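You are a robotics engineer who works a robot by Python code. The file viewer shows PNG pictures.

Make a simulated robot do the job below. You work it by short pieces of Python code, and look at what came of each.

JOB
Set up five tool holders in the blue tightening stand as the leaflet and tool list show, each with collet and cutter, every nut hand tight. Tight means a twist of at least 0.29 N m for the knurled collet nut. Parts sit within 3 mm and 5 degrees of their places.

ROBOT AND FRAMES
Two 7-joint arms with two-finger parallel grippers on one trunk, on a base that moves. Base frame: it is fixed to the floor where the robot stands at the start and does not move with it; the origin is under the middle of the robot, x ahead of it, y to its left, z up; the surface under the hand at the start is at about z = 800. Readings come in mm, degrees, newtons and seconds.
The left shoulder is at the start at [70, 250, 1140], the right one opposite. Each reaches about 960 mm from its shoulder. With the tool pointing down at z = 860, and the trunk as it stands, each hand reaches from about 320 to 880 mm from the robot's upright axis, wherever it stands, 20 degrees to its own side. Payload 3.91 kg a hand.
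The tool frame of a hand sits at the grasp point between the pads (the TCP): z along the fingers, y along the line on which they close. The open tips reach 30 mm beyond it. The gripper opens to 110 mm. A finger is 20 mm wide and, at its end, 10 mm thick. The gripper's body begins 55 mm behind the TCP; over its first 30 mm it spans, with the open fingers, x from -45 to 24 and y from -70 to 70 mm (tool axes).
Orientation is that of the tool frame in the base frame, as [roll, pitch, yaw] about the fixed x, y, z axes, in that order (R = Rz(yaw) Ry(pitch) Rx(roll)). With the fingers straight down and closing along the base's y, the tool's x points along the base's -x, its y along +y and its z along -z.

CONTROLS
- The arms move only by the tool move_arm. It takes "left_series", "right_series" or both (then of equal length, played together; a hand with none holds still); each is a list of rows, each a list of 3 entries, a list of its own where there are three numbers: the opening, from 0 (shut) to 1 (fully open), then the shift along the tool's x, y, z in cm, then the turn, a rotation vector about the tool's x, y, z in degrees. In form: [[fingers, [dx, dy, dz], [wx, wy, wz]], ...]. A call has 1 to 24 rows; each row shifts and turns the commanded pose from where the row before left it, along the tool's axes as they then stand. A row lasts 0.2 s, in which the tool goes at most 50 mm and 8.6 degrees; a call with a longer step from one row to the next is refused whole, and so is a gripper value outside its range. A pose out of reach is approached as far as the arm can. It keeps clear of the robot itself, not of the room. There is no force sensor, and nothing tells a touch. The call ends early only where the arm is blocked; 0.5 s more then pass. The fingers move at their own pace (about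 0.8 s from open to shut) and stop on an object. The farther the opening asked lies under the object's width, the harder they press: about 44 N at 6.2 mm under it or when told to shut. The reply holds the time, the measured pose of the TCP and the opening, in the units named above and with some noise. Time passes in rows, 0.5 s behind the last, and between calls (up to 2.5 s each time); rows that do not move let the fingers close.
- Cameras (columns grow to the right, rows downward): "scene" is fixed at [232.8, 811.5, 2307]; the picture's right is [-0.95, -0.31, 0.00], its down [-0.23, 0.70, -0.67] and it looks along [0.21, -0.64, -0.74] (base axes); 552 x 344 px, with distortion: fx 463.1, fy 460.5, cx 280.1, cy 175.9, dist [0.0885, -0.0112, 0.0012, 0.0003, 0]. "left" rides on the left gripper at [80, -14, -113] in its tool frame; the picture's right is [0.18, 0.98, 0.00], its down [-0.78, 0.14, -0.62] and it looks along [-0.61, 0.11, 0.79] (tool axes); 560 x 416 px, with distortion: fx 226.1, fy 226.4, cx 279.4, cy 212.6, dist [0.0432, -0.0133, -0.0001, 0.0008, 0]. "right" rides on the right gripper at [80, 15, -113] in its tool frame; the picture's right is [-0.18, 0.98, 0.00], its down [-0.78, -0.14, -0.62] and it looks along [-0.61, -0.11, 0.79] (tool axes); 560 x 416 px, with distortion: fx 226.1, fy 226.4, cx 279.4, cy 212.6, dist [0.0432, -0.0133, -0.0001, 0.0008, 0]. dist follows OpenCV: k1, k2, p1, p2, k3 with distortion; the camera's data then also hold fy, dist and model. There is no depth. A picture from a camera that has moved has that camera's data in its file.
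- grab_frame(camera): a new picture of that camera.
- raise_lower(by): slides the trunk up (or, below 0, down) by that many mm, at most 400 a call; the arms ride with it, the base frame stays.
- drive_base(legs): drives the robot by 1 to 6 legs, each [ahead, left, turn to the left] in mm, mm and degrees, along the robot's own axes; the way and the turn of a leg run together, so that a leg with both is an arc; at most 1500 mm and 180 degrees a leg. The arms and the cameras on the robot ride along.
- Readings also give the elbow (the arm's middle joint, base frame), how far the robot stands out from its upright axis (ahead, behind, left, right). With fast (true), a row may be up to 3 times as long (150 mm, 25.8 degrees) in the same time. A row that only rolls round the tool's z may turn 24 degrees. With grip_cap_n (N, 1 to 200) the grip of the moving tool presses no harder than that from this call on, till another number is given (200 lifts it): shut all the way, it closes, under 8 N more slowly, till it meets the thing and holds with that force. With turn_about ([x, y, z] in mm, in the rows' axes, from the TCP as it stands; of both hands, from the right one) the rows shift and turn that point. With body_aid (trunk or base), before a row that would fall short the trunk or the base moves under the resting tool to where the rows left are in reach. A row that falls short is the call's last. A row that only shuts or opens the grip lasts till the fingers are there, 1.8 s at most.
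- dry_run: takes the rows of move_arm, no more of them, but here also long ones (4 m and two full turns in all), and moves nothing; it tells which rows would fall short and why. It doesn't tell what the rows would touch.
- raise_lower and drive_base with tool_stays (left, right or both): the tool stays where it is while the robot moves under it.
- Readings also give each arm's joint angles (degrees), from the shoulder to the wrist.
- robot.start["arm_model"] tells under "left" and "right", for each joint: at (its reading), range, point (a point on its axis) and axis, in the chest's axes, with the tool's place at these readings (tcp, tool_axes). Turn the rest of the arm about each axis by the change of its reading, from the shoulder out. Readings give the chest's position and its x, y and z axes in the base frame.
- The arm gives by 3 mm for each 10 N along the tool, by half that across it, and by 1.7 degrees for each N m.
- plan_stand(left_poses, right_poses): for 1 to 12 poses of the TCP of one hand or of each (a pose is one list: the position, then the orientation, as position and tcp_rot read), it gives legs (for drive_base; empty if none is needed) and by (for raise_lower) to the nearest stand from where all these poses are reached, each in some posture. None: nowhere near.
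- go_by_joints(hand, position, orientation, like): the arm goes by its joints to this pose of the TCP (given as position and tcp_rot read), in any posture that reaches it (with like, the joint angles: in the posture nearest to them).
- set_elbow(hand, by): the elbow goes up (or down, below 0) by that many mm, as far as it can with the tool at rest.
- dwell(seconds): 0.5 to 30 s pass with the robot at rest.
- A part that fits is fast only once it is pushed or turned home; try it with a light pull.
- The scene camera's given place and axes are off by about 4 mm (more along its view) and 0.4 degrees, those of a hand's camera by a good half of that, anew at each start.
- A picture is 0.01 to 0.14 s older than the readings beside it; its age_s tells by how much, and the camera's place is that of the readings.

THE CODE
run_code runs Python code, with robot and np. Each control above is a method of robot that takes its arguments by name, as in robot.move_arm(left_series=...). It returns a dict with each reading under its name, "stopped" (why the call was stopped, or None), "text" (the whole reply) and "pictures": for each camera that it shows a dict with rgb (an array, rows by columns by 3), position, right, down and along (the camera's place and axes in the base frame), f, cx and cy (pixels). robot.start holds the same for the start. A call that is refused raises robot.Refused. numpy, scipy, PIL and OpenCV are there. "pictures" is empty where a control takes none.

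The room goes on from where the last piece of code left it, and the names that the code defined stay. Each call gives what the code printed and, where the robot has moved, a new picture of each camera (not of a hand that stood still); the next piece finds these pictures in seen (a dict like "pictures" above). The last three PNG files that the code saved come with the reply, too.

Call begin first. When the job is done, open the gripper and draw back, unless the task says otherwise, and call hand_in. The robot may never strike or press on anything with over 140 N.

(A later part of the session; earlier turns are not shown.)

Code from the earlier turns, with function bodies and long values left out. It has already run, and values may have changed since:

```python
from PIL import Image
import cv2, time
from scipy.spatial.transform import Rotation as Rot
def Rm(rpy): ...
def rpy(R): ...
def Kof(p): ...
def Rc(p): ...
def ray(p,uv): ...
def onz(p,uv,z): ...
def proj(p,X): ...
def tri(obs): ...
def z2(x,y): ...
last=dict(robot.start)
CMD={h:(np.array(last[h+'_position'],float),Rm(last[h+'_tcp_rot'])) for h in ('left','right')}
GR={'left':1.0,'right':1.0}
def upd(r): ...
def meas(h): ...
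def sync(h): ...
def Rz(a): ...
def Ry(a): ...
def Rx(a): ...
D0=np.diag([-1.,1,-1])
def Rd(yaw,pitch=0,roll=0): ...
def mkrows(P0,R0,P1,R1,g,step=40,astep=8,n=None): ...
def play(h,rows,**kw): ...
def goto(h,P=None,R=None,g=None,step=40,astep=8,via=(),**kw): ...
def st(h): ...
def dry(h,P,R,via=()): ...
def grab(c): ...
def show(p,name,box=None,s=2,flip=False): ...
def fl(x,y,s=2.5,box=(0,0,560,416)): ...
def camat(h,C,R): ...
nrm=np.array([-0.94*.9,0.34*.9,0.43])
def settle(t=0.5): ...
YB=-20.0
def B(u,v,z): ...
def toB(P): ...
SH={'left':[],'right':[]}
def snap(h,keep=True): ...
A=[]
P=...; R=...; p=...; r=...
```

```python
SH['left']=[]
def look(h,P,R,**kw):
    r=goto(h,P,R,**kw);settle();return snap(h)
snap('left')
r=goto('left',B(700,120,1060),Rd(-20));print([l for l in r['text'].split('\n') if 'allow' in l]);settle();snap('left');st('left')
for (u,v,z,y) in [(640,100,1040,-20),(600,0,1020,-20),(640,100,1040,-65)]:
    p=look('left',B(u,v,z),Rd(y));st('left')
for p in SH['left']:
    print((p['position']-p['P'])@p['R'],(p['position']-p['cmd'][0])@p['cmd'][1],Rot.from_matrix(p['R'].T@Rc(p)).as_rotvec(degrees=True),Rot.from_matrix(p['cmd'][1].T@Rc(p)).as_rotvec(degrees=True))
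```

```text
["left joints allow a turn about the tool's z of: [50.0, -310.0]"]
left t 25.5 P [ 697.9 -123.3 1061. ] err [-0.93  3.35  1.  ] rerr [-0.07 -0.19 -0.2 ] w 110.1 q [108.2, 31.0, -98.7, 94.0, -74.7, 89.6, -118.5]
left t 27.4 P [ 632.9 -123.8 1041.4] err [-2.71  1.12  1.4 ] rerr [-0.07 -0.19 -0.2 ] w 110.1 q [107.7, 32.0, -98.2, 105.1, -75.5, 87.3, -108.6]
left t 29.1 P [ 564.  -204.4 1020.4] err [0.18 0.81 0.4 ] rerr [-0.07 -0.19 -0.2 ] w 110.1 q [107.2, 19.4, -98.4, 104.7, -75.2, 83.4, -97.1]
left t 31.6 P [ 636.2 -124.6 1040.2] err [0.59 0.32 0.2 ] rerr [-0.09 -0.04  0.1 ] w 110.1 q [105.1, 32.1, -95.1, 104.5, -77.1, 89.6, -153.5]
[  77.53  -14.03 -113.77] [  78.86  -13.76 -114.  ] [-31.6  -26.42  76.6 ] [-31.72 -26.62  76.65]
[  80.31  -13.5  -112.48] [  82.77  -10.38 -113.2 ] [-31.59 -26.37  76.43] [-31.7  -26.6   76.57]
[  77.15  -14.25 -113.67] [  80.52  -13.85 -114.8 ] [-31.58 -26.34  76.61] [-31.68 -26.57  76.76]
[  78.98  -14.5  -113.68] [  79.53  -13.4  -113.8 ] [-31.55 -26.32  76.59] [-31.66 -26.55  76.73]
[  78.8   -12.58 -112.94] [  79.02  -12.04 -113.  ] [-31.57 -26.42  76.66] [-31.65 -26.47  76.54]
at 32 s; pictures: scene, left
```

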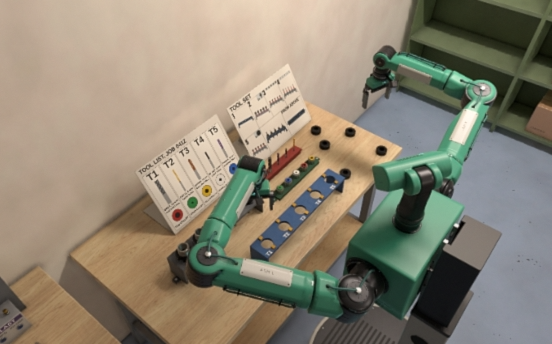

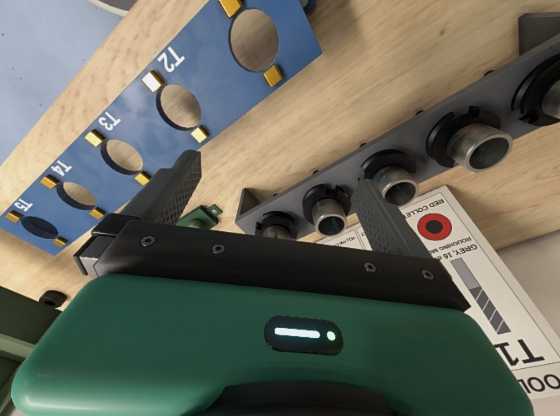

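```python
def yawof(R): 
    M=R@D0.T; return np.degrees(np.arctan2(M[1,0],M[0,0]))
for (u,v,z,y) in [(650,60,1040,25),(650,60,1060,70),(660,80,1040,115),(680,80,1040,160),(740,160,1050,160),(620,-20,1020,160),(700,200,1060,115),(720,200,1060,70),(780,220,1050,20),(790,150,1030,-20)]:
    p=look('left',B(u,v,z),Rd(y));st('left')
def sheet(ps,name,cols=3,box=(0,0,560,270),s=1):
    w,h=box[2]-box[0],box[3]-box[1];w=int(w*s);h=int(h*s)
    im=Image.new('RGB',(w*cols,h*((len(ps)+cols-1)//cols)))
    for i,p in enumerate(ps):
        a=p['rgb'] if isinstance(p,dict) else p
        im.paste(Image.fromarray(a).crop(box).resize((w,h),Image.LANCZOS),((i%cols)*w,(i//cols)*h))
    im.save(name)
sheet(SH['left'],'a.png')
```

```text
left t 35.1 P [ 632.4 -165.4 1039.5] err [ 1.08  0.53 -0.5 ] rerr [ 0.04 -0.09 -0.3 ] w 110.1 q [110.1, 25.4, -101.8, 100.1, -72.8, 84.1, -63.6]
left t 37.4 P [ 631.1 -164.8 1060.2] err [-0.22  1.13  0.2 ] rerr [0.13 0.06 0.1 ] w 110.1 q [114.9, 24.6, -105.1, 99.3, -68.4, 82.7, -19.9]
left t 39.6 P [ 647.9 -148.8 1041. ] err [0.34 1.76 1.  ] rerr [-0.13  0.27 -0.  ] w 110.1 q [117.9, 25.7, -112.2, 99.7, -66.4, 77.3, 21.3]
left t 41.6 P [ 666.  -157.5 1041.3] err [-0.35 -0.1   1.3 ] rerr [ 0.16  0.15 -0.1 ] w 110.1 q [120.6, 22.6, -117.6, 95.6, -62.5, 74.3, 61.9]
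left t 43.3 P [ 747.6 -101.4 1050.3] err [-2.5   1.34  0.3 ] rerr [ 0.16  0.15 -0.1 ] w 110.1 q [119.6, 28.3, -119.4, 87.4, -63.1, 78.3, 49.2]
left t 45.4 P [ 575.4 -230.2 1017.6] err [-0.37  0.65 -2.4 ] rerr [ 0.22  0.03 -0.1 ] w 110.1 q [119.9, 12.0, -115.0, 99.3, -62.3, 69.7, 75.3]
left t 47.7 P [ 728.7  -52.1 1059.2] err [ 2.51 -0.62 -0.8 ] rerr [ 0.22 -0.01  0.1 ] w 110.1 q [118.7, 37.3, -113.8, 95.6, -68.2, 82.8, 6.9]
left t 49.7 P [ 744.7  -57.2 1059. ] err [-0.28  1.12 -1.  ] rerr [ 0.03  0.09 -0.1 ] w 110.1 q [115.3, 36.6, -109.8, 91.6, -70.0, 85.5, -39.7]
left t 52.1 P [ 806.5  -58.4 1050.5] err [-1.7   1.64  0.5 ] rerr [-0.23  0.34 -0.2 ] w 110.1 q [109.2, 33.9, -105.4, 78.9, -73.4, 88.4, -97.7]
left t 54.0 P [ 794.5 -127.7 1032.3] err [0.84 1.54 2.3 ] rerr [-0.22 -0.03 -0.  ] w 110.1 q [105.0, 26.3, -102.2, 75.2, -75.7, 87.9, -132.9]
at 54 s; pictures: scene, left, a.png
```

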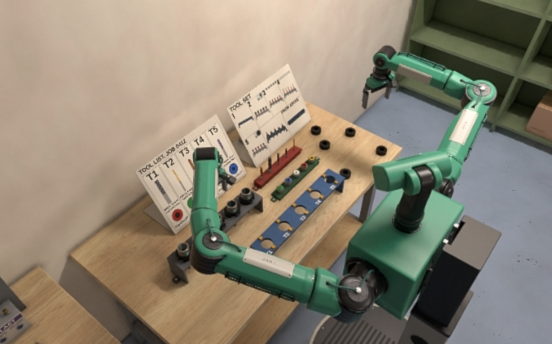

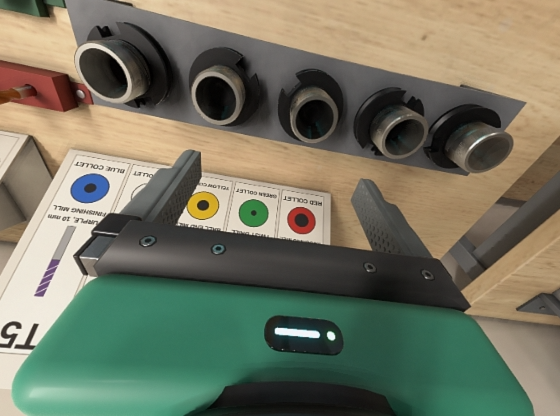

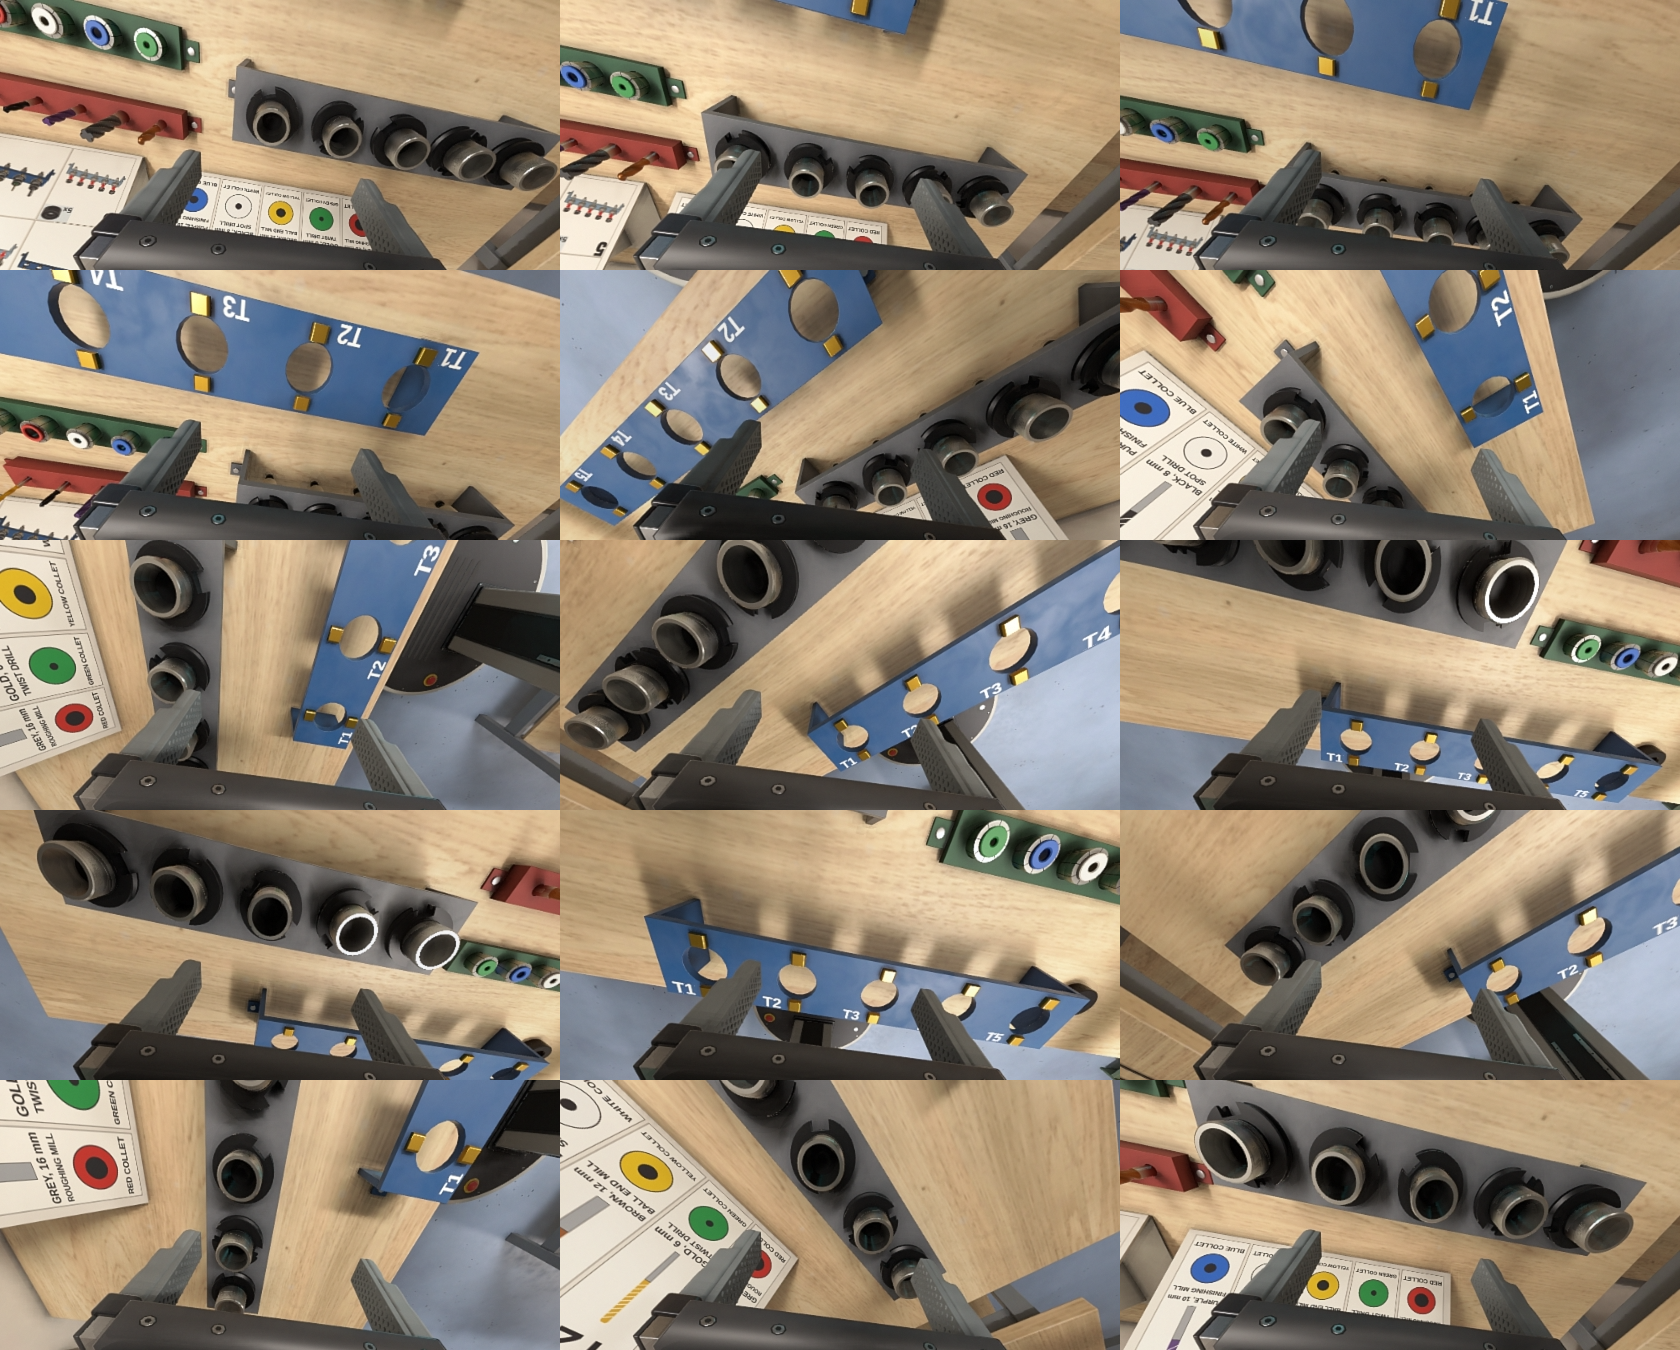

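```python
goto('left',B(650,380,1100),Rd(-20))
r=goto('right',B(640,-500,1060),Rd(-20));print([l for l in r['text'].split('\n') if 'allow' in l]);settle();snap('right');st('right')
for (u,v,z,y) in [(760,-520,1040,-20),(770,-330,1030,-20),(740,-220,1010,-20),(590,-230,1020,-20),(590,-60,1020,-20),(600,60,1020,-20)]:
    p=look('right',B(u,v,z),Rd(y));st('right')
print([l for l in last['text'].split('\n') if 'allow' in l])
sheet(SH['right'],'a.png')
```

```text
["right joints allow a turn about the tool's z of: [170.0, -190.0]"]
right t 58.2 P [ 431.1 -687.7 1061.8] err [0.71 1.04 1.8 ] rerr [ 0.06 -0.13 -0.1 ] w 110.0 q [-28.7, 119.9, 23.7, 96.2, 115.4, -79.4, 17.7]
right t 59.9 P [ 537.8 -745.9 1040.7] err [1.48 2.68 0.7 ] rerr [-0.12  0.26 -0.1 ] w 110.0 q [-50.0, 133.0, 32.0, 70.0, 124.1, -76.8, 5.6]
right t 62.4 P [ 609.8 -572.3 1029.5] err [-0.9   1.15 -0.5 ] rerr [-0.28  0.1  -0.1 ] w 110.0 q [-52.5, 144.1, 39.3, 81.5, 124.7, -71.7, 26.8]
right t 64.0 P [ 623.8 -459.7 1008.8] err [ 3.67  0.13 -1.2 ] rerr [-0.09  0.03 -0.1 ] w 110.0 q [-59.5, 146.8, 52.8, 89.2, 116.4, -72.9, 44.0]
right t 66.2 P [ 473.9 -418.4 1018.1] err [-1.85 -0.48 -1.9 ] rerr [-0.09  0.03 -0.1 ] w 110.0 q [-48.1, 133.8, 49.9, 119.3, 111.3, -71.3, 59.9]
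right t 68.6 P [ 523.  -298.7 1014.4] err [-10.9  -40.53  -5.6 ] rerr [-0.09  0.03 -0.1 ] w 110.0 q [-66.2, 146.7, 73.0, 114.3, 106.6, -79.2, 76.8]
right t 69.9 P [ 520.2 -297.4 1014.5] err [ -64.14 -148.57   -5.5 ] rerr [-0.19  0.07 -0.1 ] w 110.0 q [-66.1, 146.8, 73.0, 114.4, 106.7, -79.2, 76.9]
[]
at 70 s; pictures: scene, right, left, a.png
```

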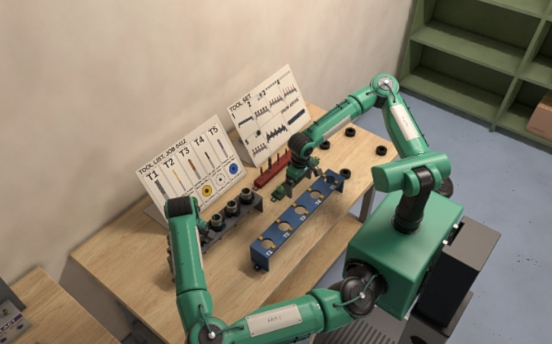

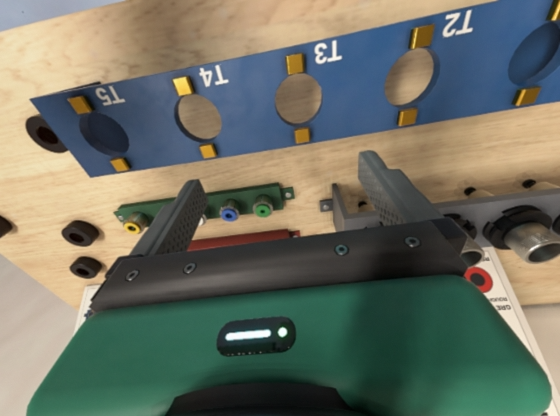

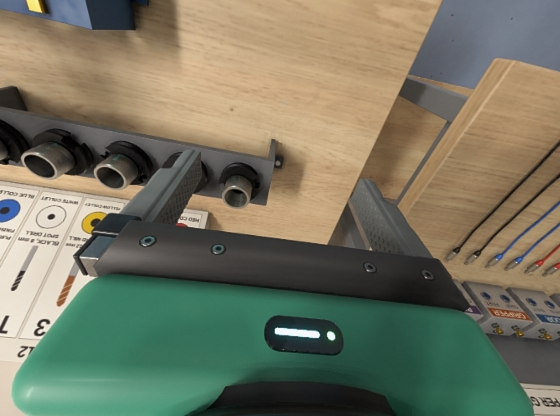

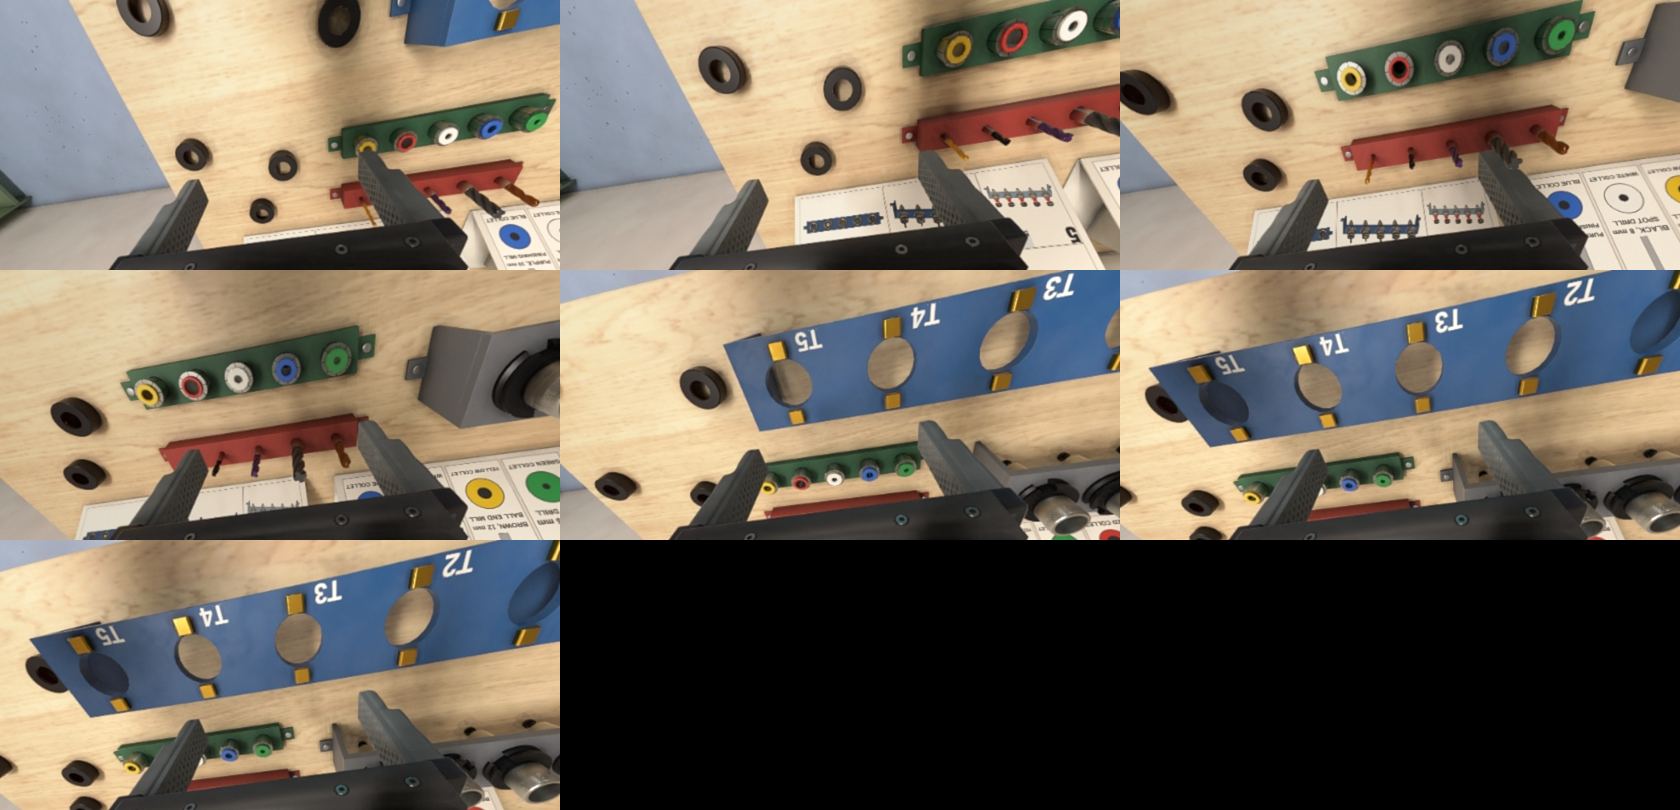

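```python
AM=robot.start['arm_model']
def fk(h,q,full=False):
    m=AM[h];R=np.eye(3);t=np.zeros(3);pts=[]
    for i in range(7):
        a=np.array(m['axis'][i]);a=a/np.linalg.norm(a);p0=np.array(m['point'][i])
        pts.append(R@p0+t)
        Ri=Rot.from_rotvec(a*(q[i]-m['at'][i]),degrees=True).as_matrix()
        t=t+R@(p0-Ri@p0);R=R@Ri
    P=R@np.array(m['tcp'])+t;Rt=R@np.array(m['tool_axes']).T
    return (P,Rt,pts) if full else (P,Rt)
def chest(): return np.array(last['chest position']),np.array(last['chest axes']).T
def fkw(h,q=None):
    q=last[h+'_joint angles'] if q is None else q
    c,Cr=chest();P,R=fk(h,q);return c+Cr@P,Cr@R
for h in('left','right'): print(fkw(h)[0],meas(h)[0],rpy(fkw(h)[1]),last[h+'_tcp_rot'])
ql=np.array([107.7, 32.0, -98.2, 105.1, -75.5, 87.3, -108.6])
print(fk('left',ql,True))
import itertools
for s in itertools.product([1,-1],repeat=4):
    q=ql*np.array([1,1,s[0],1,s[1],s[2],s[3]]);P,R=fk('right',q);print(s,P,R[:,2],R[:,0])
print(r['text'] if 0 else '')
rr=robot.dry_run(right_series=mkrows(*meas('right'),B(590,0,1020),Rd(-20),1));print(rr)
```

```text
[ 742.35  140.39 1100.77] [ 745.5  137.7 1097.5] [-179.54    0.35  160.09] [-179.7, 0.1, 160.0]
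[ 519.12 -294.06 1018.46] [ 520.2 -297.4 1014.5] [-179.64    0.15  159.95] [-179.8, 0.0, 159.9]
(array([536.36, 101.72, -95.89]), array([[-1.  ,  0.01,  0.01],
       [ 0.01,  1.  , -0.  ],
       [-0.01, -0.  , -1.  ]]), [array([ 66.5, 176.3,   0.2]), array([ 66.5, 251.9,   0.1]), array([163.31, 315.59,  31.28]), array([400.09, 447.32, 104.4 ]), array([455.74, 340.9 , 104.62]), array([534.69, 102.28,  94.11]), array([535.19, 102.06,  39.11])])
(1, 1, 1, 1) [536.48 -98.27 -95.78] [ 0.01 -0.   -1.  ] [-1.   -0.01 -0.01]
(1, 1, 1, -1) [536.49 -98.26 -95.78] [ 0.01 -0.   -1.  ] [ 0.8  -0.6   0.01]
(1, 1, -1, 1) [538.77 -80.91 283.4 ] [0.02 0.09 1.  ] [-0.8   0.6  -0.04]
(1, 1, -1, -1) [538.77 -80.92 283.4 ] [0.02 0.09 1.  ] [ 1.    0.   -0.02]
(1, -1, 1, 1) [451.08 -53.14 258.9 ] [-0.44  0.24  0.87] [ 0.68 -0.54  0.49]
(1, -1, 1, -1) [451.08 -53.13 258.89] [-0.44  0.24  0.87] [-0.9  -0.06 -0.44]
(1, -1, -1, 1) [ 623.84 -125.93  -71.16] [ 0.47 -0.15 -0.87] [0.88 0.07 0.46]
(1, -1, -1, -1) [ 623.84 -125.93  -71.16] [ 0.47 -0.15 -0.87] [-0.7   0.54 -0.47]
(-1, 1, 1, 1) [  46.7  -733.61  129.8 ] [-0.56  0.04  0.83] [-0.32  0.91 -0.25]
(-1, 1, 1, -1) [  46.69 -733.61  129.8 ] [-0.56  0.04  0.83] [ 0.72 -0.48  0.5 ]
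(-1, 1, -1, 1) [ 247.51 -759.16 -191.31] [ 0.5  -0.1  -0.86] [-0.73  0.48 -0.48]
(-1, 1, -1, -1) [ 247.51 -759.16 -191.3 ] [ 0.5  -0.1  -0.86] [ 0.3  -0.91  0.28]
(-1, -1, 1, 1) [ 184.71 -689.61 -208.05] [ 0.17  0.27 -0.95] [ 0.91 -0.42  0.04]
(-1, -1, 1, -1) [ 184.7  -689.61 -208.05] [ 0.17  0.27 -0.95] [-0.49  0.86  0.16]
(-1, -1, -1, 1) [ 109.36 -802.92  146.3 ] [-0.23 -0.33  0.92] [ 0.49 -0.85 -0.18]
(-1, -1, -1, -1) [ 109.36 -802.91  146.31] [-0.23 -0.33  0.92] [-0.9   0.43 -0.07]

{'stopped': None, 'text': 'right hand would fall short: row 1, 2, 3 (row 1: joint 1, 2 at its end (1 is at the shoulder); short by 33.0 mm and 0.0 degrees; another posture of the arm reaches the last pose; with body_aid the robot looks for a place from which the rows are in reach)', 'right hand would fall short': 'row 1, 2, 3 (row 1: joint 1, 2 at its end (1 is at the shoulder); short by 33.0 mm and 0.0 degrees; another posture of the arm reaches the last pose; with body_aid the robot looks for a place from which the rows are in reach)', 'pictures': {}}
at 70 s; pictures: scene
```

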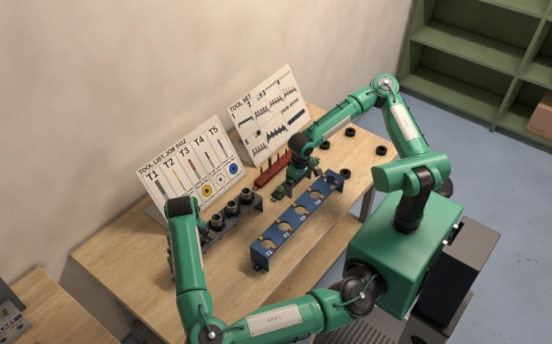

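```python
def play(h,rows,**kw):
    r=None
    for i in range(0,len(rows),24):
        ch=rows[i:i+24]
        r=upd(robot.move_arm(**{h+'_series':ch},**kw))
        P,R=CMD[h]
        for g,d,w in ch:
            P=P+R@np.array(d)*10;R=R@Rot.from_rotvec(w,degrees=True).as_matrix();GR[h]=g
        CMD[h]=(P,R)
        odd=[l for l in r['text'].split('\n') if any(w in l for w in('short','block','stopp','back'))]
        if r['stopped'] or odd:
            print('STOPPED',r['stopped'],odd);sync(h);raise RuntimeError('move fell short')
    return r
sync('right')
goto('right',B(560,-560,1220),Rd(-20),via=[(B(590,-200,1150),None)]);st('right')
def byj(h,P,R,like):
    r=upd(robot.go_by_joints(hand=h,position=[float(x) for x in P],orientation=[float(x) for x in rpy(R)],like=[float(x) for x in like]))
    CMD[h]=(np.array(P,float),R)
    if r['stopped']: print(r['text'])
    return r
r=byj('right',B(560,-520,1220),Rd(-20),[107,50,-90,105,-75,90,-90]);print(r['text']);st('right')
```

```text
right t 74.1 P [ 333.8 -718.9 1221. ] err [-0.9  -1.14  1.  ] rerr [ 0.15 -0.16 -0.2 ] w 110.0 q [-13.8, 109.1, 37.2, 90.9, 110.5, -110.6, 13.6]
Traceback (most recent call last):
  File "code15", line 22, in <module>
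    r=byj('right',B(560,-520,1220),Rd(-20),[107,50,-90,105,-75,90,-90]);print(r['text']);st('right')
  File "code15", line 18, in byj
    r=upd(robot.go_by_joints(hand=h,position=[float(x) for x in P],orientation=[float(x) for x in rpy(R)],like=[float(x) for x in like]))
          ~~~~~~~~~~~~~~~~~~^^^^^^^^^^^^^^^^^^^^^^^^^^^^^^^^^^^^^^^^^^^^^^^^^^^^^^^^^^^^^^^^^^^^^^^^^^^^^^^^^^^^^^^^^^^^^^^^^^^^^^^^^^^^
Refused: it found no way there; nothing moved
at 74 s; pictures: scene, right
```

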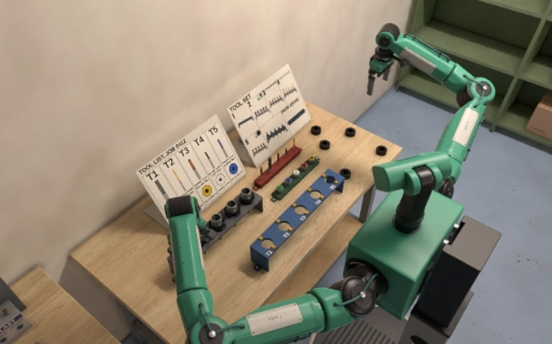

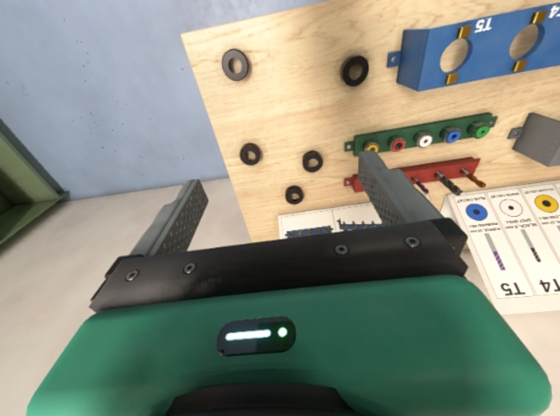

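```python
from scipy.optimize import least_squares
def ik(h,P,R,q0,w=0.05):
    lo,hi=np.array(AM[h]['range']).T
    def f(q):
        Pq,Rq=fkw(h,q);return np.r_[Pq-P,5*Rot.from_matrix(Rq@R.T).as_rotvec(degrees=True),w*(q-q0)]
    s=least_squares(f,np.clip(q0,lo+1,hi-1),bounds=(lo,hi));return s.x,np.linalg.norm(s.fun[:6])
q,e=ik('right',B(560,-520,1200),Rd(-20),np.array([100,60,-80,95,105,-100,30.]));print(q,e)
q0=np.array(last['right_joint angles'])
for a in np.linspace(0,1,6): print(toB(fkw('right',q0+(q-q0)*a)[0]))
r=byj('right',B(560,-520,1200),Rd(-20),q);print(r['text']);st('right')
```

```text
[ 142.51   75.68 -114.23   97.2   106.19 -115.     22.66] 0.14261368375071992
[ 556.42 -559.42 1225.  ]
[ 503.42 -614.92 1195.38]
[ 496.72 -618.34 1149.25]
[ 525.92 -582.99 1129.13]
[ 556.22 -539.42 1149.92]
[ 560.08 -519.96 1199.94]
time_s: 80.7
left_position: [743.8, 136.6, 1099.2]
left_tcp_rot: [-179.8, 0.1, 160.0]
left_grip_width: 110.1
left_joint angles: [116.9, 61.6, -102.3, 100.3, -75.5, 98.6, -141.7]
left_elbow: [534.0, 437.9, 1228.4]
right_position: [349.8, -680.4, 1199.5]
right_tcp_rot: [179.8, -0.1, 160.0]
right_grip_width: 110.0
right_joint angles: [142.4, 75.8, -113.2, 97.4, 106.6, -115.7, 23.0]
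right_elbow: [12.0, -678.5, 1224.6]
trunk travel left (down, up): [-574.0, 366.0]
robot x, y, heading: [88.2, -29.2, -19.6]
stands out: [613.0, 290.0, 669.0, 705.0]
chest position: [92.4, -34.1, 1138.6]
chest axes: [[0.941, -0.3383, -0.0031], [0.3383, 0.9411, 0.0004], [0.0028, -0.0015, 1.0]]
right t 80.7 P [ 349.8 -680.4 1199.5] err [ 1.42 -0.23 -0.5 ] rerr [ 0.22  0.03 -0.  ] w 110.0 q [142.4, 75.8, -113.2, 97.4, 106.6, -115.7, 23.0]
at 81 s; pictures: scene, right
```

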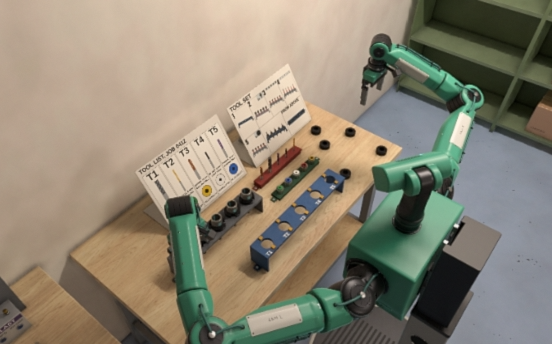

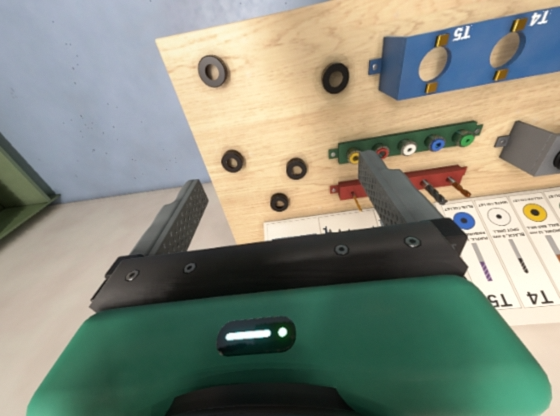

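```python
SH['right']=SH['right'][:5]
for p in SH['right']: p['old']=True
for (u,v,z,y) in [(600,-480,1050,-20),(590,-230,1020,-20),(590,-60,1020,-20),(600,80,1020,-20),(620,-40,1030,25),(640,-130,1040,70),(680,-260,1030,70),(700,-260,1030,25),(720,-260,1030,-65),(650,-230,1030,-110),(620,-120,1030,-155),(680,-400,1030,-155),(660,-480,1000,-110),(620,-520,1000,-65)]:
    p=look('right',B(u,v,z),Rd(y));st('right')
sheet(SH['right'][5:],'a.png')
```

```text
right t 82.7 P [ 401.5 -654.6 1050.6] err [1.85 1.66 0.6 ] rerr [ 0.22  0.03 -0.  ] w 110.0 q [131.3, 75.5, -122.4, 105.3, 101.6, -94.9, 27.6]
right t 85.7 P [ 478.5 -418.3 1019.6] err [ 2.75 -0.38 -0.4 ] rerr [-0.03  0.22  0.2 ] w 110.0 q [122.6, 49.8, -118.1, 118.4, 107.1, -78.8, 62.0]
right t 87.7 P [ 532.7 -256.8 1023.7] err [-1.2   1.37  3.7 ] rerr [-0.03  0.22  0.2 ] w 110.0 q [119.5, 25.8, -112.0, 111.8, 112.2, -73.6, 77.7]
right t 89.6 P [ 592.2 -126.9 1018.2] err [ 1.02  3.14 -1.8 ] rerr [-0.03  0.22  0.2 ] w 110.0 q [115.6, 6.1, -108.0, 95.9, 114.7, -73.8, 82.3]
right t 91.8 P [ 570.7 -251.1 1031.3] err [ 1.77 -1.46  1.3 ] rerr [-0.14 -0.18  0.1 ] w 110.0 q [113.5, 23.7, -105.6, 104.6, 109.2, -79.5, 31.4]
right t 94.0 P [ 559.6 -340.8 1039.2] err [ 2.66  0.25 -0.8 ] rerr [-0.03 -0.09  0.3 ] w 110.0 q [111.2, 35.6, -102.7, 106.1, 106.3, -85.3, -22.0]
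right t 95.8 P [ 551.6 -476.3 1031. ] err [1.53 0.59 1.  ] rerr [-0.03 -0.09  0.3 ] w 110.0 q [109.4, 48.8, -103.9, 101.8, 102.4, -88.2, -38.7]
right t 98.0 P [ 570.  -483.5 1029.8] err [ 1.14  0.23 -0.2 ] rerr [ 0.27 -0.1   0.  ] w 110.0 q [111.4, 46.6, -107.4, 97.7, 104.2, -86.3, 3.7]
right t 101.3 P [ 588.5 -491.5 1030.6] err [ 0.85 -0.93  0.6 ] rerr [0.01 0.22 0.1 ] w 110.0 q [115.5, 43.2, -114.4, 93.5, 107.9, -83.1, 90.3]
right t 103.3 P [ 531.9 -438.4 1030.6] err [-0.24  0.04  0.6 ] rerr [0.16 0.15 0.1 ] w 110.0 q [121.6, 45.2, -118.5, 107.6, 109.6, -79.0, 145.1]
STOPPED None ['right hand out of reach, approached as far as the arm can: row 5 (row 5: joint 3, 7 at its end (1 is at the shoulder); short by 7.0 mm and 3.0 degrees)']
Traceback (most recent call last):
  File "code17", line 5, in <module>
    p=look('right',B(u,v,z),Rd(y));st('right')
  File "code11", line 4, in look
    r=goto(h,P,R,**kw);settle();return snap(h)
  File "code3", line 41, in goto
    return play(h,rows,**kw)
  File "code15", line 13, in play
    print('STOPPED',r['stopped'],odd);sync(h);raise RuntimeError('move fell short')
                                              ^^^^^^^^^^^^^^^^^^^^^^^^^^^^^^^^^^^^^
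RuntimeError: move fell short
at 106 s; pictures: scene, right
```

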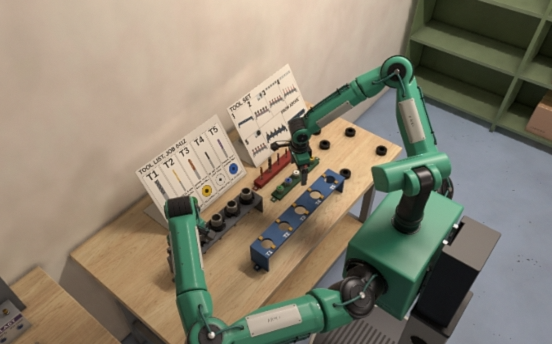

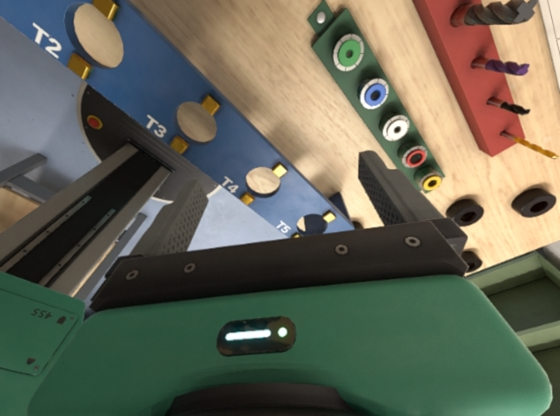

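```python
st('right')
goto('right',B(620,-200,1080),Rd(-80));st('right')
q,e=ik('right',B(620,-200,1080),Rd(-20),np.array([112,40,-105,105,105,-88,60.]));print(q,e)
byj('right',B(620,-200,1080),Rd(-20),q);settle();snap('right');st('right')
for (u,v,z,y) in [(640,-120,1030,115),(640,-200,1030,160),(720,-330,1030,160),(660,-520,1000,115),(640,-560,980,25),(700,-520,980,-65)]:
    p=look('right',B(u,v,z),Rd(y));st('right')
sheet(SH['right'][5:],'a.png')
```

```text
right t 105.5 P [ 539.7 -349.7 1032.6] err [0. 0. 0.] rerr [0. 0. 0.] w 110.0 q [142.8, 18.4, -146.5, 109.6, 137.5, -53.5, 173.0]
right t 107.7 P [ 513.8 -402.8 1079.2] err [-0.41 -2.81 -0.8 ] rerr [-0.   0.   0.4] w 110.0 q [130.9, 42.0, -121.5, 110.8, 117.0, -78.7, 117.6]
[ 115.97   45.81 -102.61  110.01  108.97  -89.83   62.42] 0.005300407386176614
right t 110.0 P [ 514.4 -400.  1080.7] err [ 0.19 -0.01  0.7 ] rerr [ 0.03  0.09 -0.1 ] w 110.0 q [114.4, 46.2, -100.1, 110.8, 108.2, -91.2, 63.6]
right t 114.4 P [ 561.1 -330.4 1029.8] err [ 0.74  1.26 -0.2 ] rerr [-0.04  0.31 -0.1 ] w 110.0 q [101.3, 35.3, -91.1, 106.1, 100.5, -92.7, -63.8]
right t 116.5 P [ 531.5 -405.1 1031.4] err [-1.5   1.73  1.4 ] rerr [-0.15  0.16  0.1 ] w 110.0 q [100.1, 45.9, -89.6, 109.4, 99.1, -94.9, -116.0]
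right t 118.3 P [ 561.3 -557.7 1032.6] err [-2.41 -1.35  2.6 ] rerr [-0.06  0.13  0.1 ] w 110.0 q [98.1, 52.9, -89.0, 92.8, 95.2, -97.2, -139.6]
right t 120.6 P [ 440.  -713.4 1000.5] err [-2.35  0.97  0.5 ] rerr [-0.13  0.27 -0.2 ] w 110.0 q [99.2, 73.0, -93.2, 92.6, 92.9, -95.6, -115.0]
right t 124.6 P [ 409.5 -745.4  980.3] err [-0.37 -0.28  0.3 ] rerr [ 0.04 -0.09  0.2 ] w 110.0 q [92.5, 77.6, -88.6, 92.2, 90.6, -93.5, -30.3]
right t 128.1 P [ 480.7 -728.6  980.5] err [ 0.77 -0.55  0.5 ] rerr [-0.27  0.1  -0.1 ] w 110.0 q [90.1, 67.7, -86.5, 85.0, 89.4, -93.4, 62.6]
at 128 s; pictures: scene, right, a.png
```

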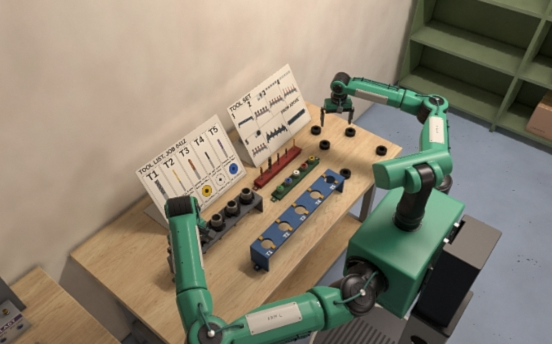

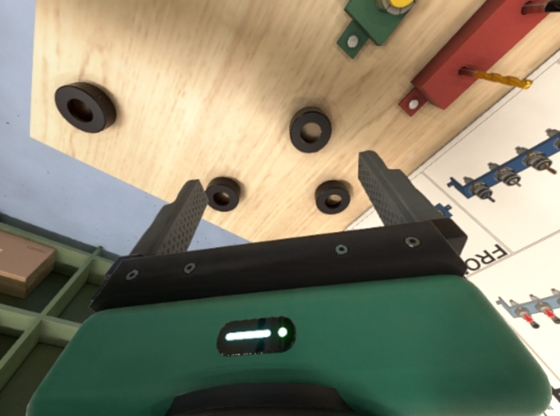

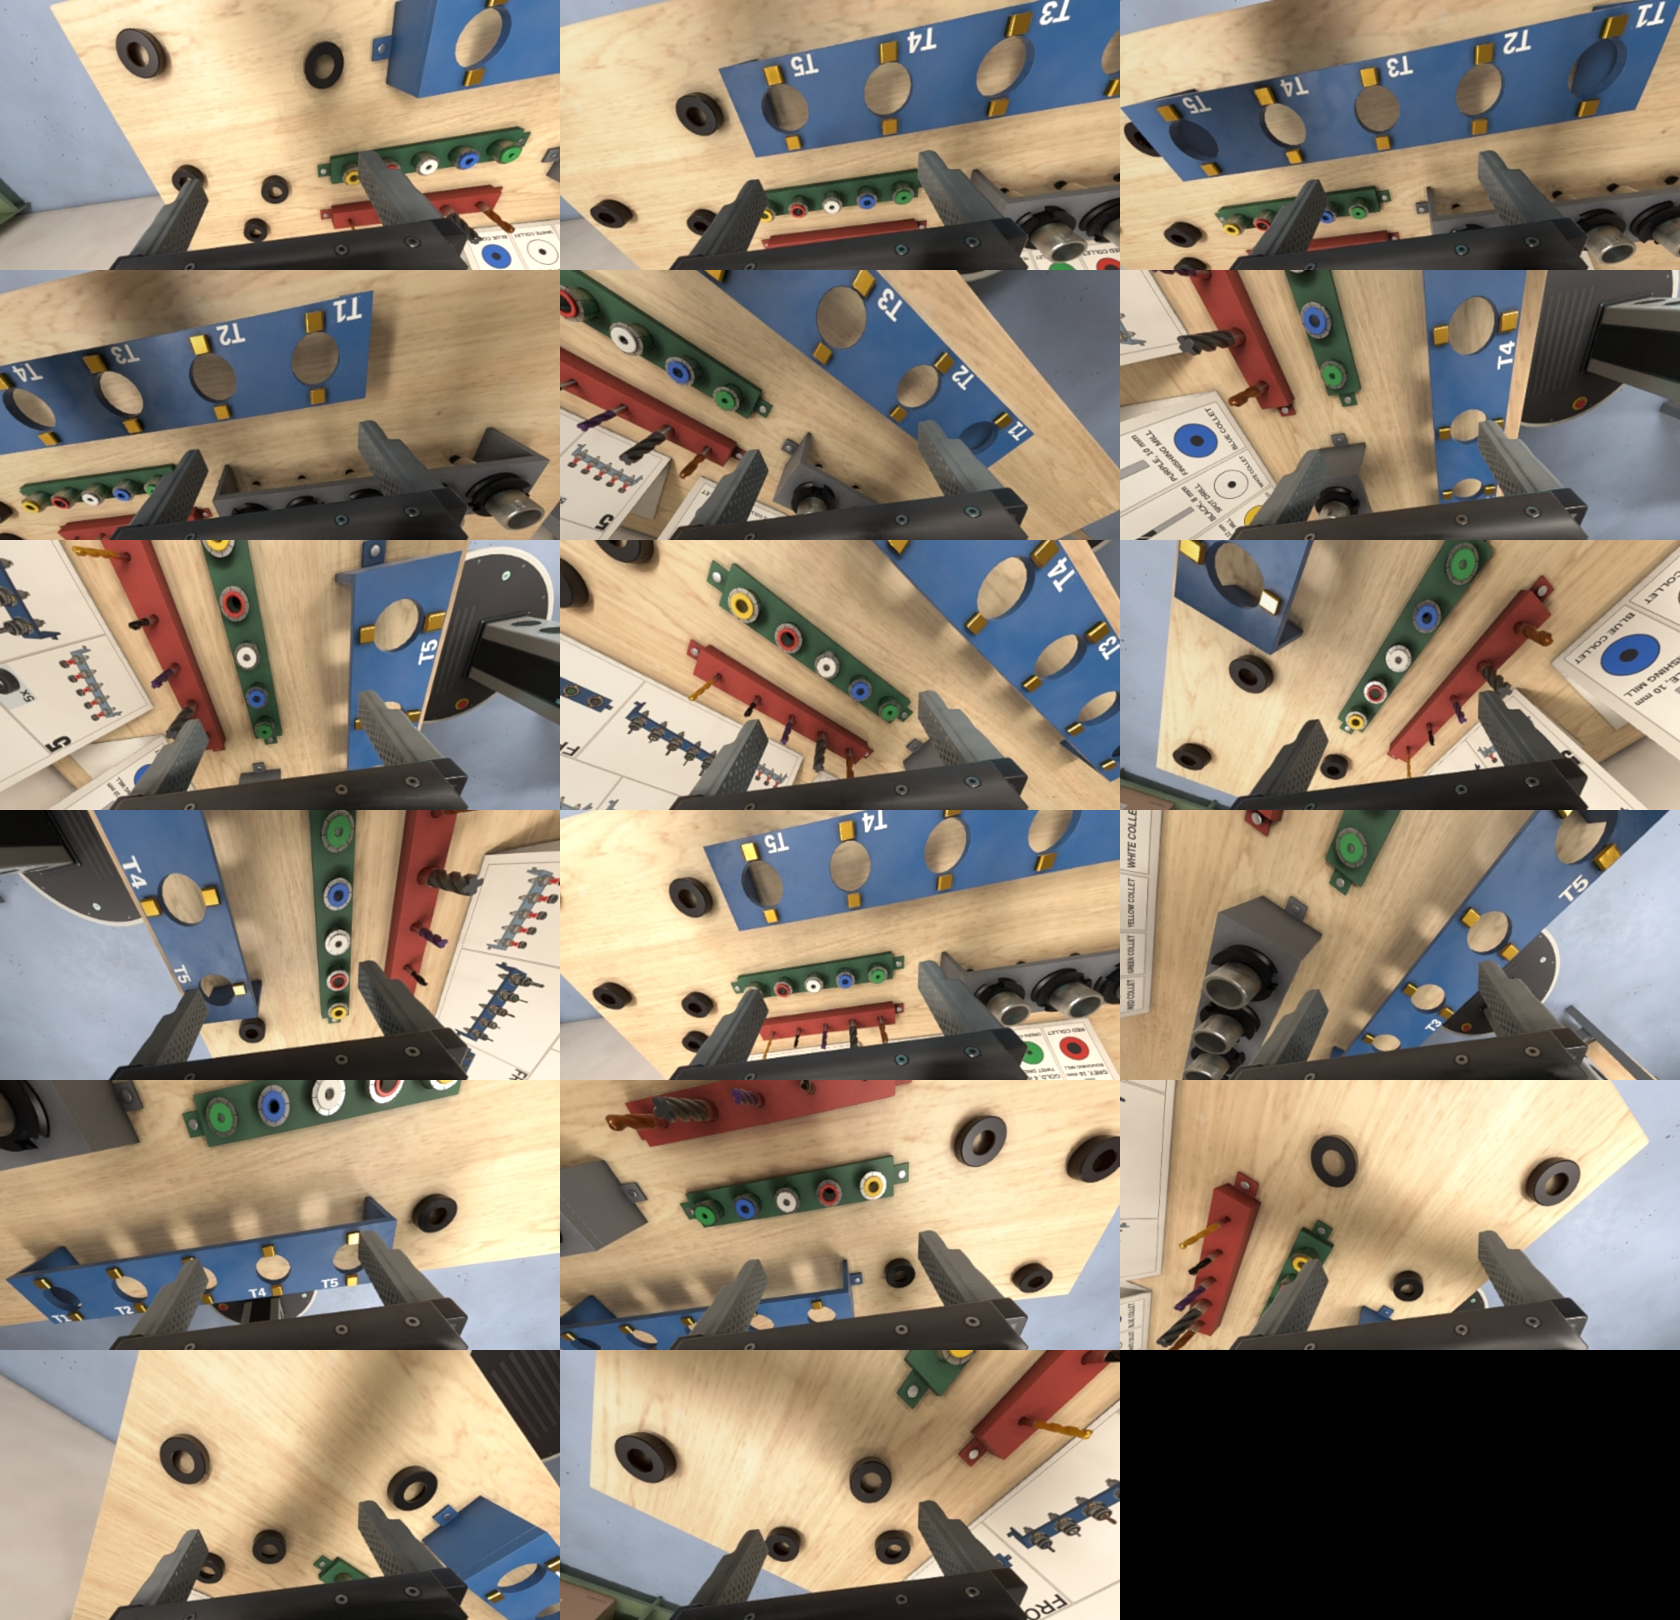

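```python
def projn(C,Rcam,X,p):
    Y=(X-C)@Rcam;z=np.maximum(Y[...,2],1e-3);x=Y[...,0]/z;y=Y[...,1]/z
    k1,k2,p1,p2,_=p['dist'];r2=np.minimum(x*x+y*y,3.2);f=1+k1*r2+k2*r2*r2
    xd=x*f+2*p1*x*y+p2*(r2+2*x*x);yd=y*f+p1*(r2+2*y*y)+2*p2*x*y
    return np.stack([p['f']*xd+p['cx'],p['fy']*yd+p['cy']],-1)
def proj(p,X): return projn(np.array(p['position']),Rc(p),np.array(X,float),p)
MASK={}
m=np.full((416,560),255,np.uint8)
cv2.fillPoly(m,[np.array([(0,416),(0,330),(80,290),(105,250),(125,245),(180,176),(200,174),(214,195),(198,240),(370,220),(352,180),(353,147),(380,147),(410,170),(445,213),(470,215),(475,275),(560,350),(560,416)])],0);MASK['right']=m
m=np.full((416,560),255,np.uint8)
cv2.fillPoly(m,[np.array([(0,416),(0,370),(70,270),(70,235),(92,210),(120,207),(155,165),(182,145),(206,147),(207,185),(185,222),(362,240),(346,198),(358,174),(378,175),(435,250),(455,255),(478,305),(560,380),(560,416)])],0);MASK['left']=m
def ortho(p,z,uc,vc,hu,hv,res=0.5,mask=False,interp=cv2.INTER_CUBIC):
    # picture: up = +u, left = +v
    us=uc+hu-(np.arange(int(2*hu/res))+.5)*res; vs=vc+hv-(np.arange(int(2*hv/res))+.5)*res
    V,U=np.meshgrid(vs,us);X=np.stack([U,V,np.full_like(U,z)],-1)@Rz(YB).T
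    uv=proj(p,X).astype(np.float32)
    im=cv2.remap(p['rgb'],uv[...,0],uv[...,1],interp)
    if mask: return im,cv2.remap(MASK[p['h']],uv[...,0],uv[...,1],cv2.INTER_NEAREST),uv
    return im
ALL=SH['left']+SH['right']
sift=cv2.SIFT_create(contrastThreshold=0.008)
FE=[]
for p in ALL:
    c=toB(p['position'])
    im,mk,uv=ortho(p,800,c[0],c[1],450,450,0.9,True)
    g=cv2.cvtColor(im,cv2.COLOR_RGB2GRAY);mk=cv2.erode(mk,np.ones((13,13),np.uint8))
    kp=sift.detect(g,mk)
    seenk=set();k2=[]
    for k in kp:
        if k.pt in seenk or k.size>25: continue
        seenk.add(k.pt);k.angle=0;k2.append(k)
    kp,de=sift.compute(g,k2)
    xy=np.array([k.pt for k in kp])-0.25
    X=np.c_[c[0]+450-(xy[:,1]+.5)*.9,c[1]+450-(xy[:,0]+.5)*.9,np.full(len(xy),800)]@Rz(YB).T
    FE.append((proj(p,X),de,X))
print([len(f[0]) for f in FE])
bf=cv2.BFMatcher();MT=[]
for i in range(len(ALL)):
    for j in range(i+1,len(ALL)):
        if np.linalg.norm(ALL[i]['position']-ALL[j]['position'])>450: continue
        ms=[a for a,b in bf.knnMatch(FE[i][1],FE[j][1],k=2) if a.distance<0.7*b.distance]
        if not ms: continue
        ia=np.array([a.queryIdx for a in ms]);ib=np.array([a.trainIdx for a in ms])
        d1=ray(ALL[i],FE[i][0][ia]);d2=ray(ALL[j],FE[j][0][ib]);b=ALL[j]['position']-ALL[i]['position']
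        n=np.cross(d1,d2);nn=np.linalg.norm(n,axis=1)
        t1=(np.cross(b,d2)*n).sum(1)/nn**2;X=ALL[i]['position']+d1*t1[:,None];gap=np.abs(n@b)/nn
        ok=(gap<7)&(t1>80)&(X[:,2]>770)&(X[:,2]<1070)
        for a,b_,x in zip(ia[ok],ib[ok],X[ok]): MT.append((i,a,j,b_,x))
print(len(MT));zz=np.array([m[4][2] for m in MT]);print(np.histogram(zz,bins=np.arange(770,960,5)))
```

```text
[2716, 2834, 2180, 1989, 1816, 1895, 1987, 1688, 2134, 2066, 1910, 1905, 2054, 2147, 2030, 1499, 1432, 1597, 1538, 1303, 1348, 1312, 1160, 1092, 1224, 1424, 1381, 1403, 1346, 1253, 1564, 1211, 1297, 1378, 1047, 1037, 1192]
29402
(array([  210,   245,   718,  1494,  4157, 10690,  4357,  1300,   641,   427,   303,   204,   184,   218,   245,   112,   109,    90,   101,   110,    99,
         131,   176,   411,  1201,   606,   164,   105,    99,    36,    41,    36,    64,    65,    49,    28,    22]), array([770, 775, 780, 785, 790, 795, 800, 805, 810, 815, 820, 825, 830, 835, 840, 845, 850, 855, 860, 865, 870, 875, 880, 885, 890, 895, 900, 905, 910, 915,
       920, 925, 930, 935, 940, 945, 950, 955]))
at 128 s; pictures: none, as the robot has not moved
```

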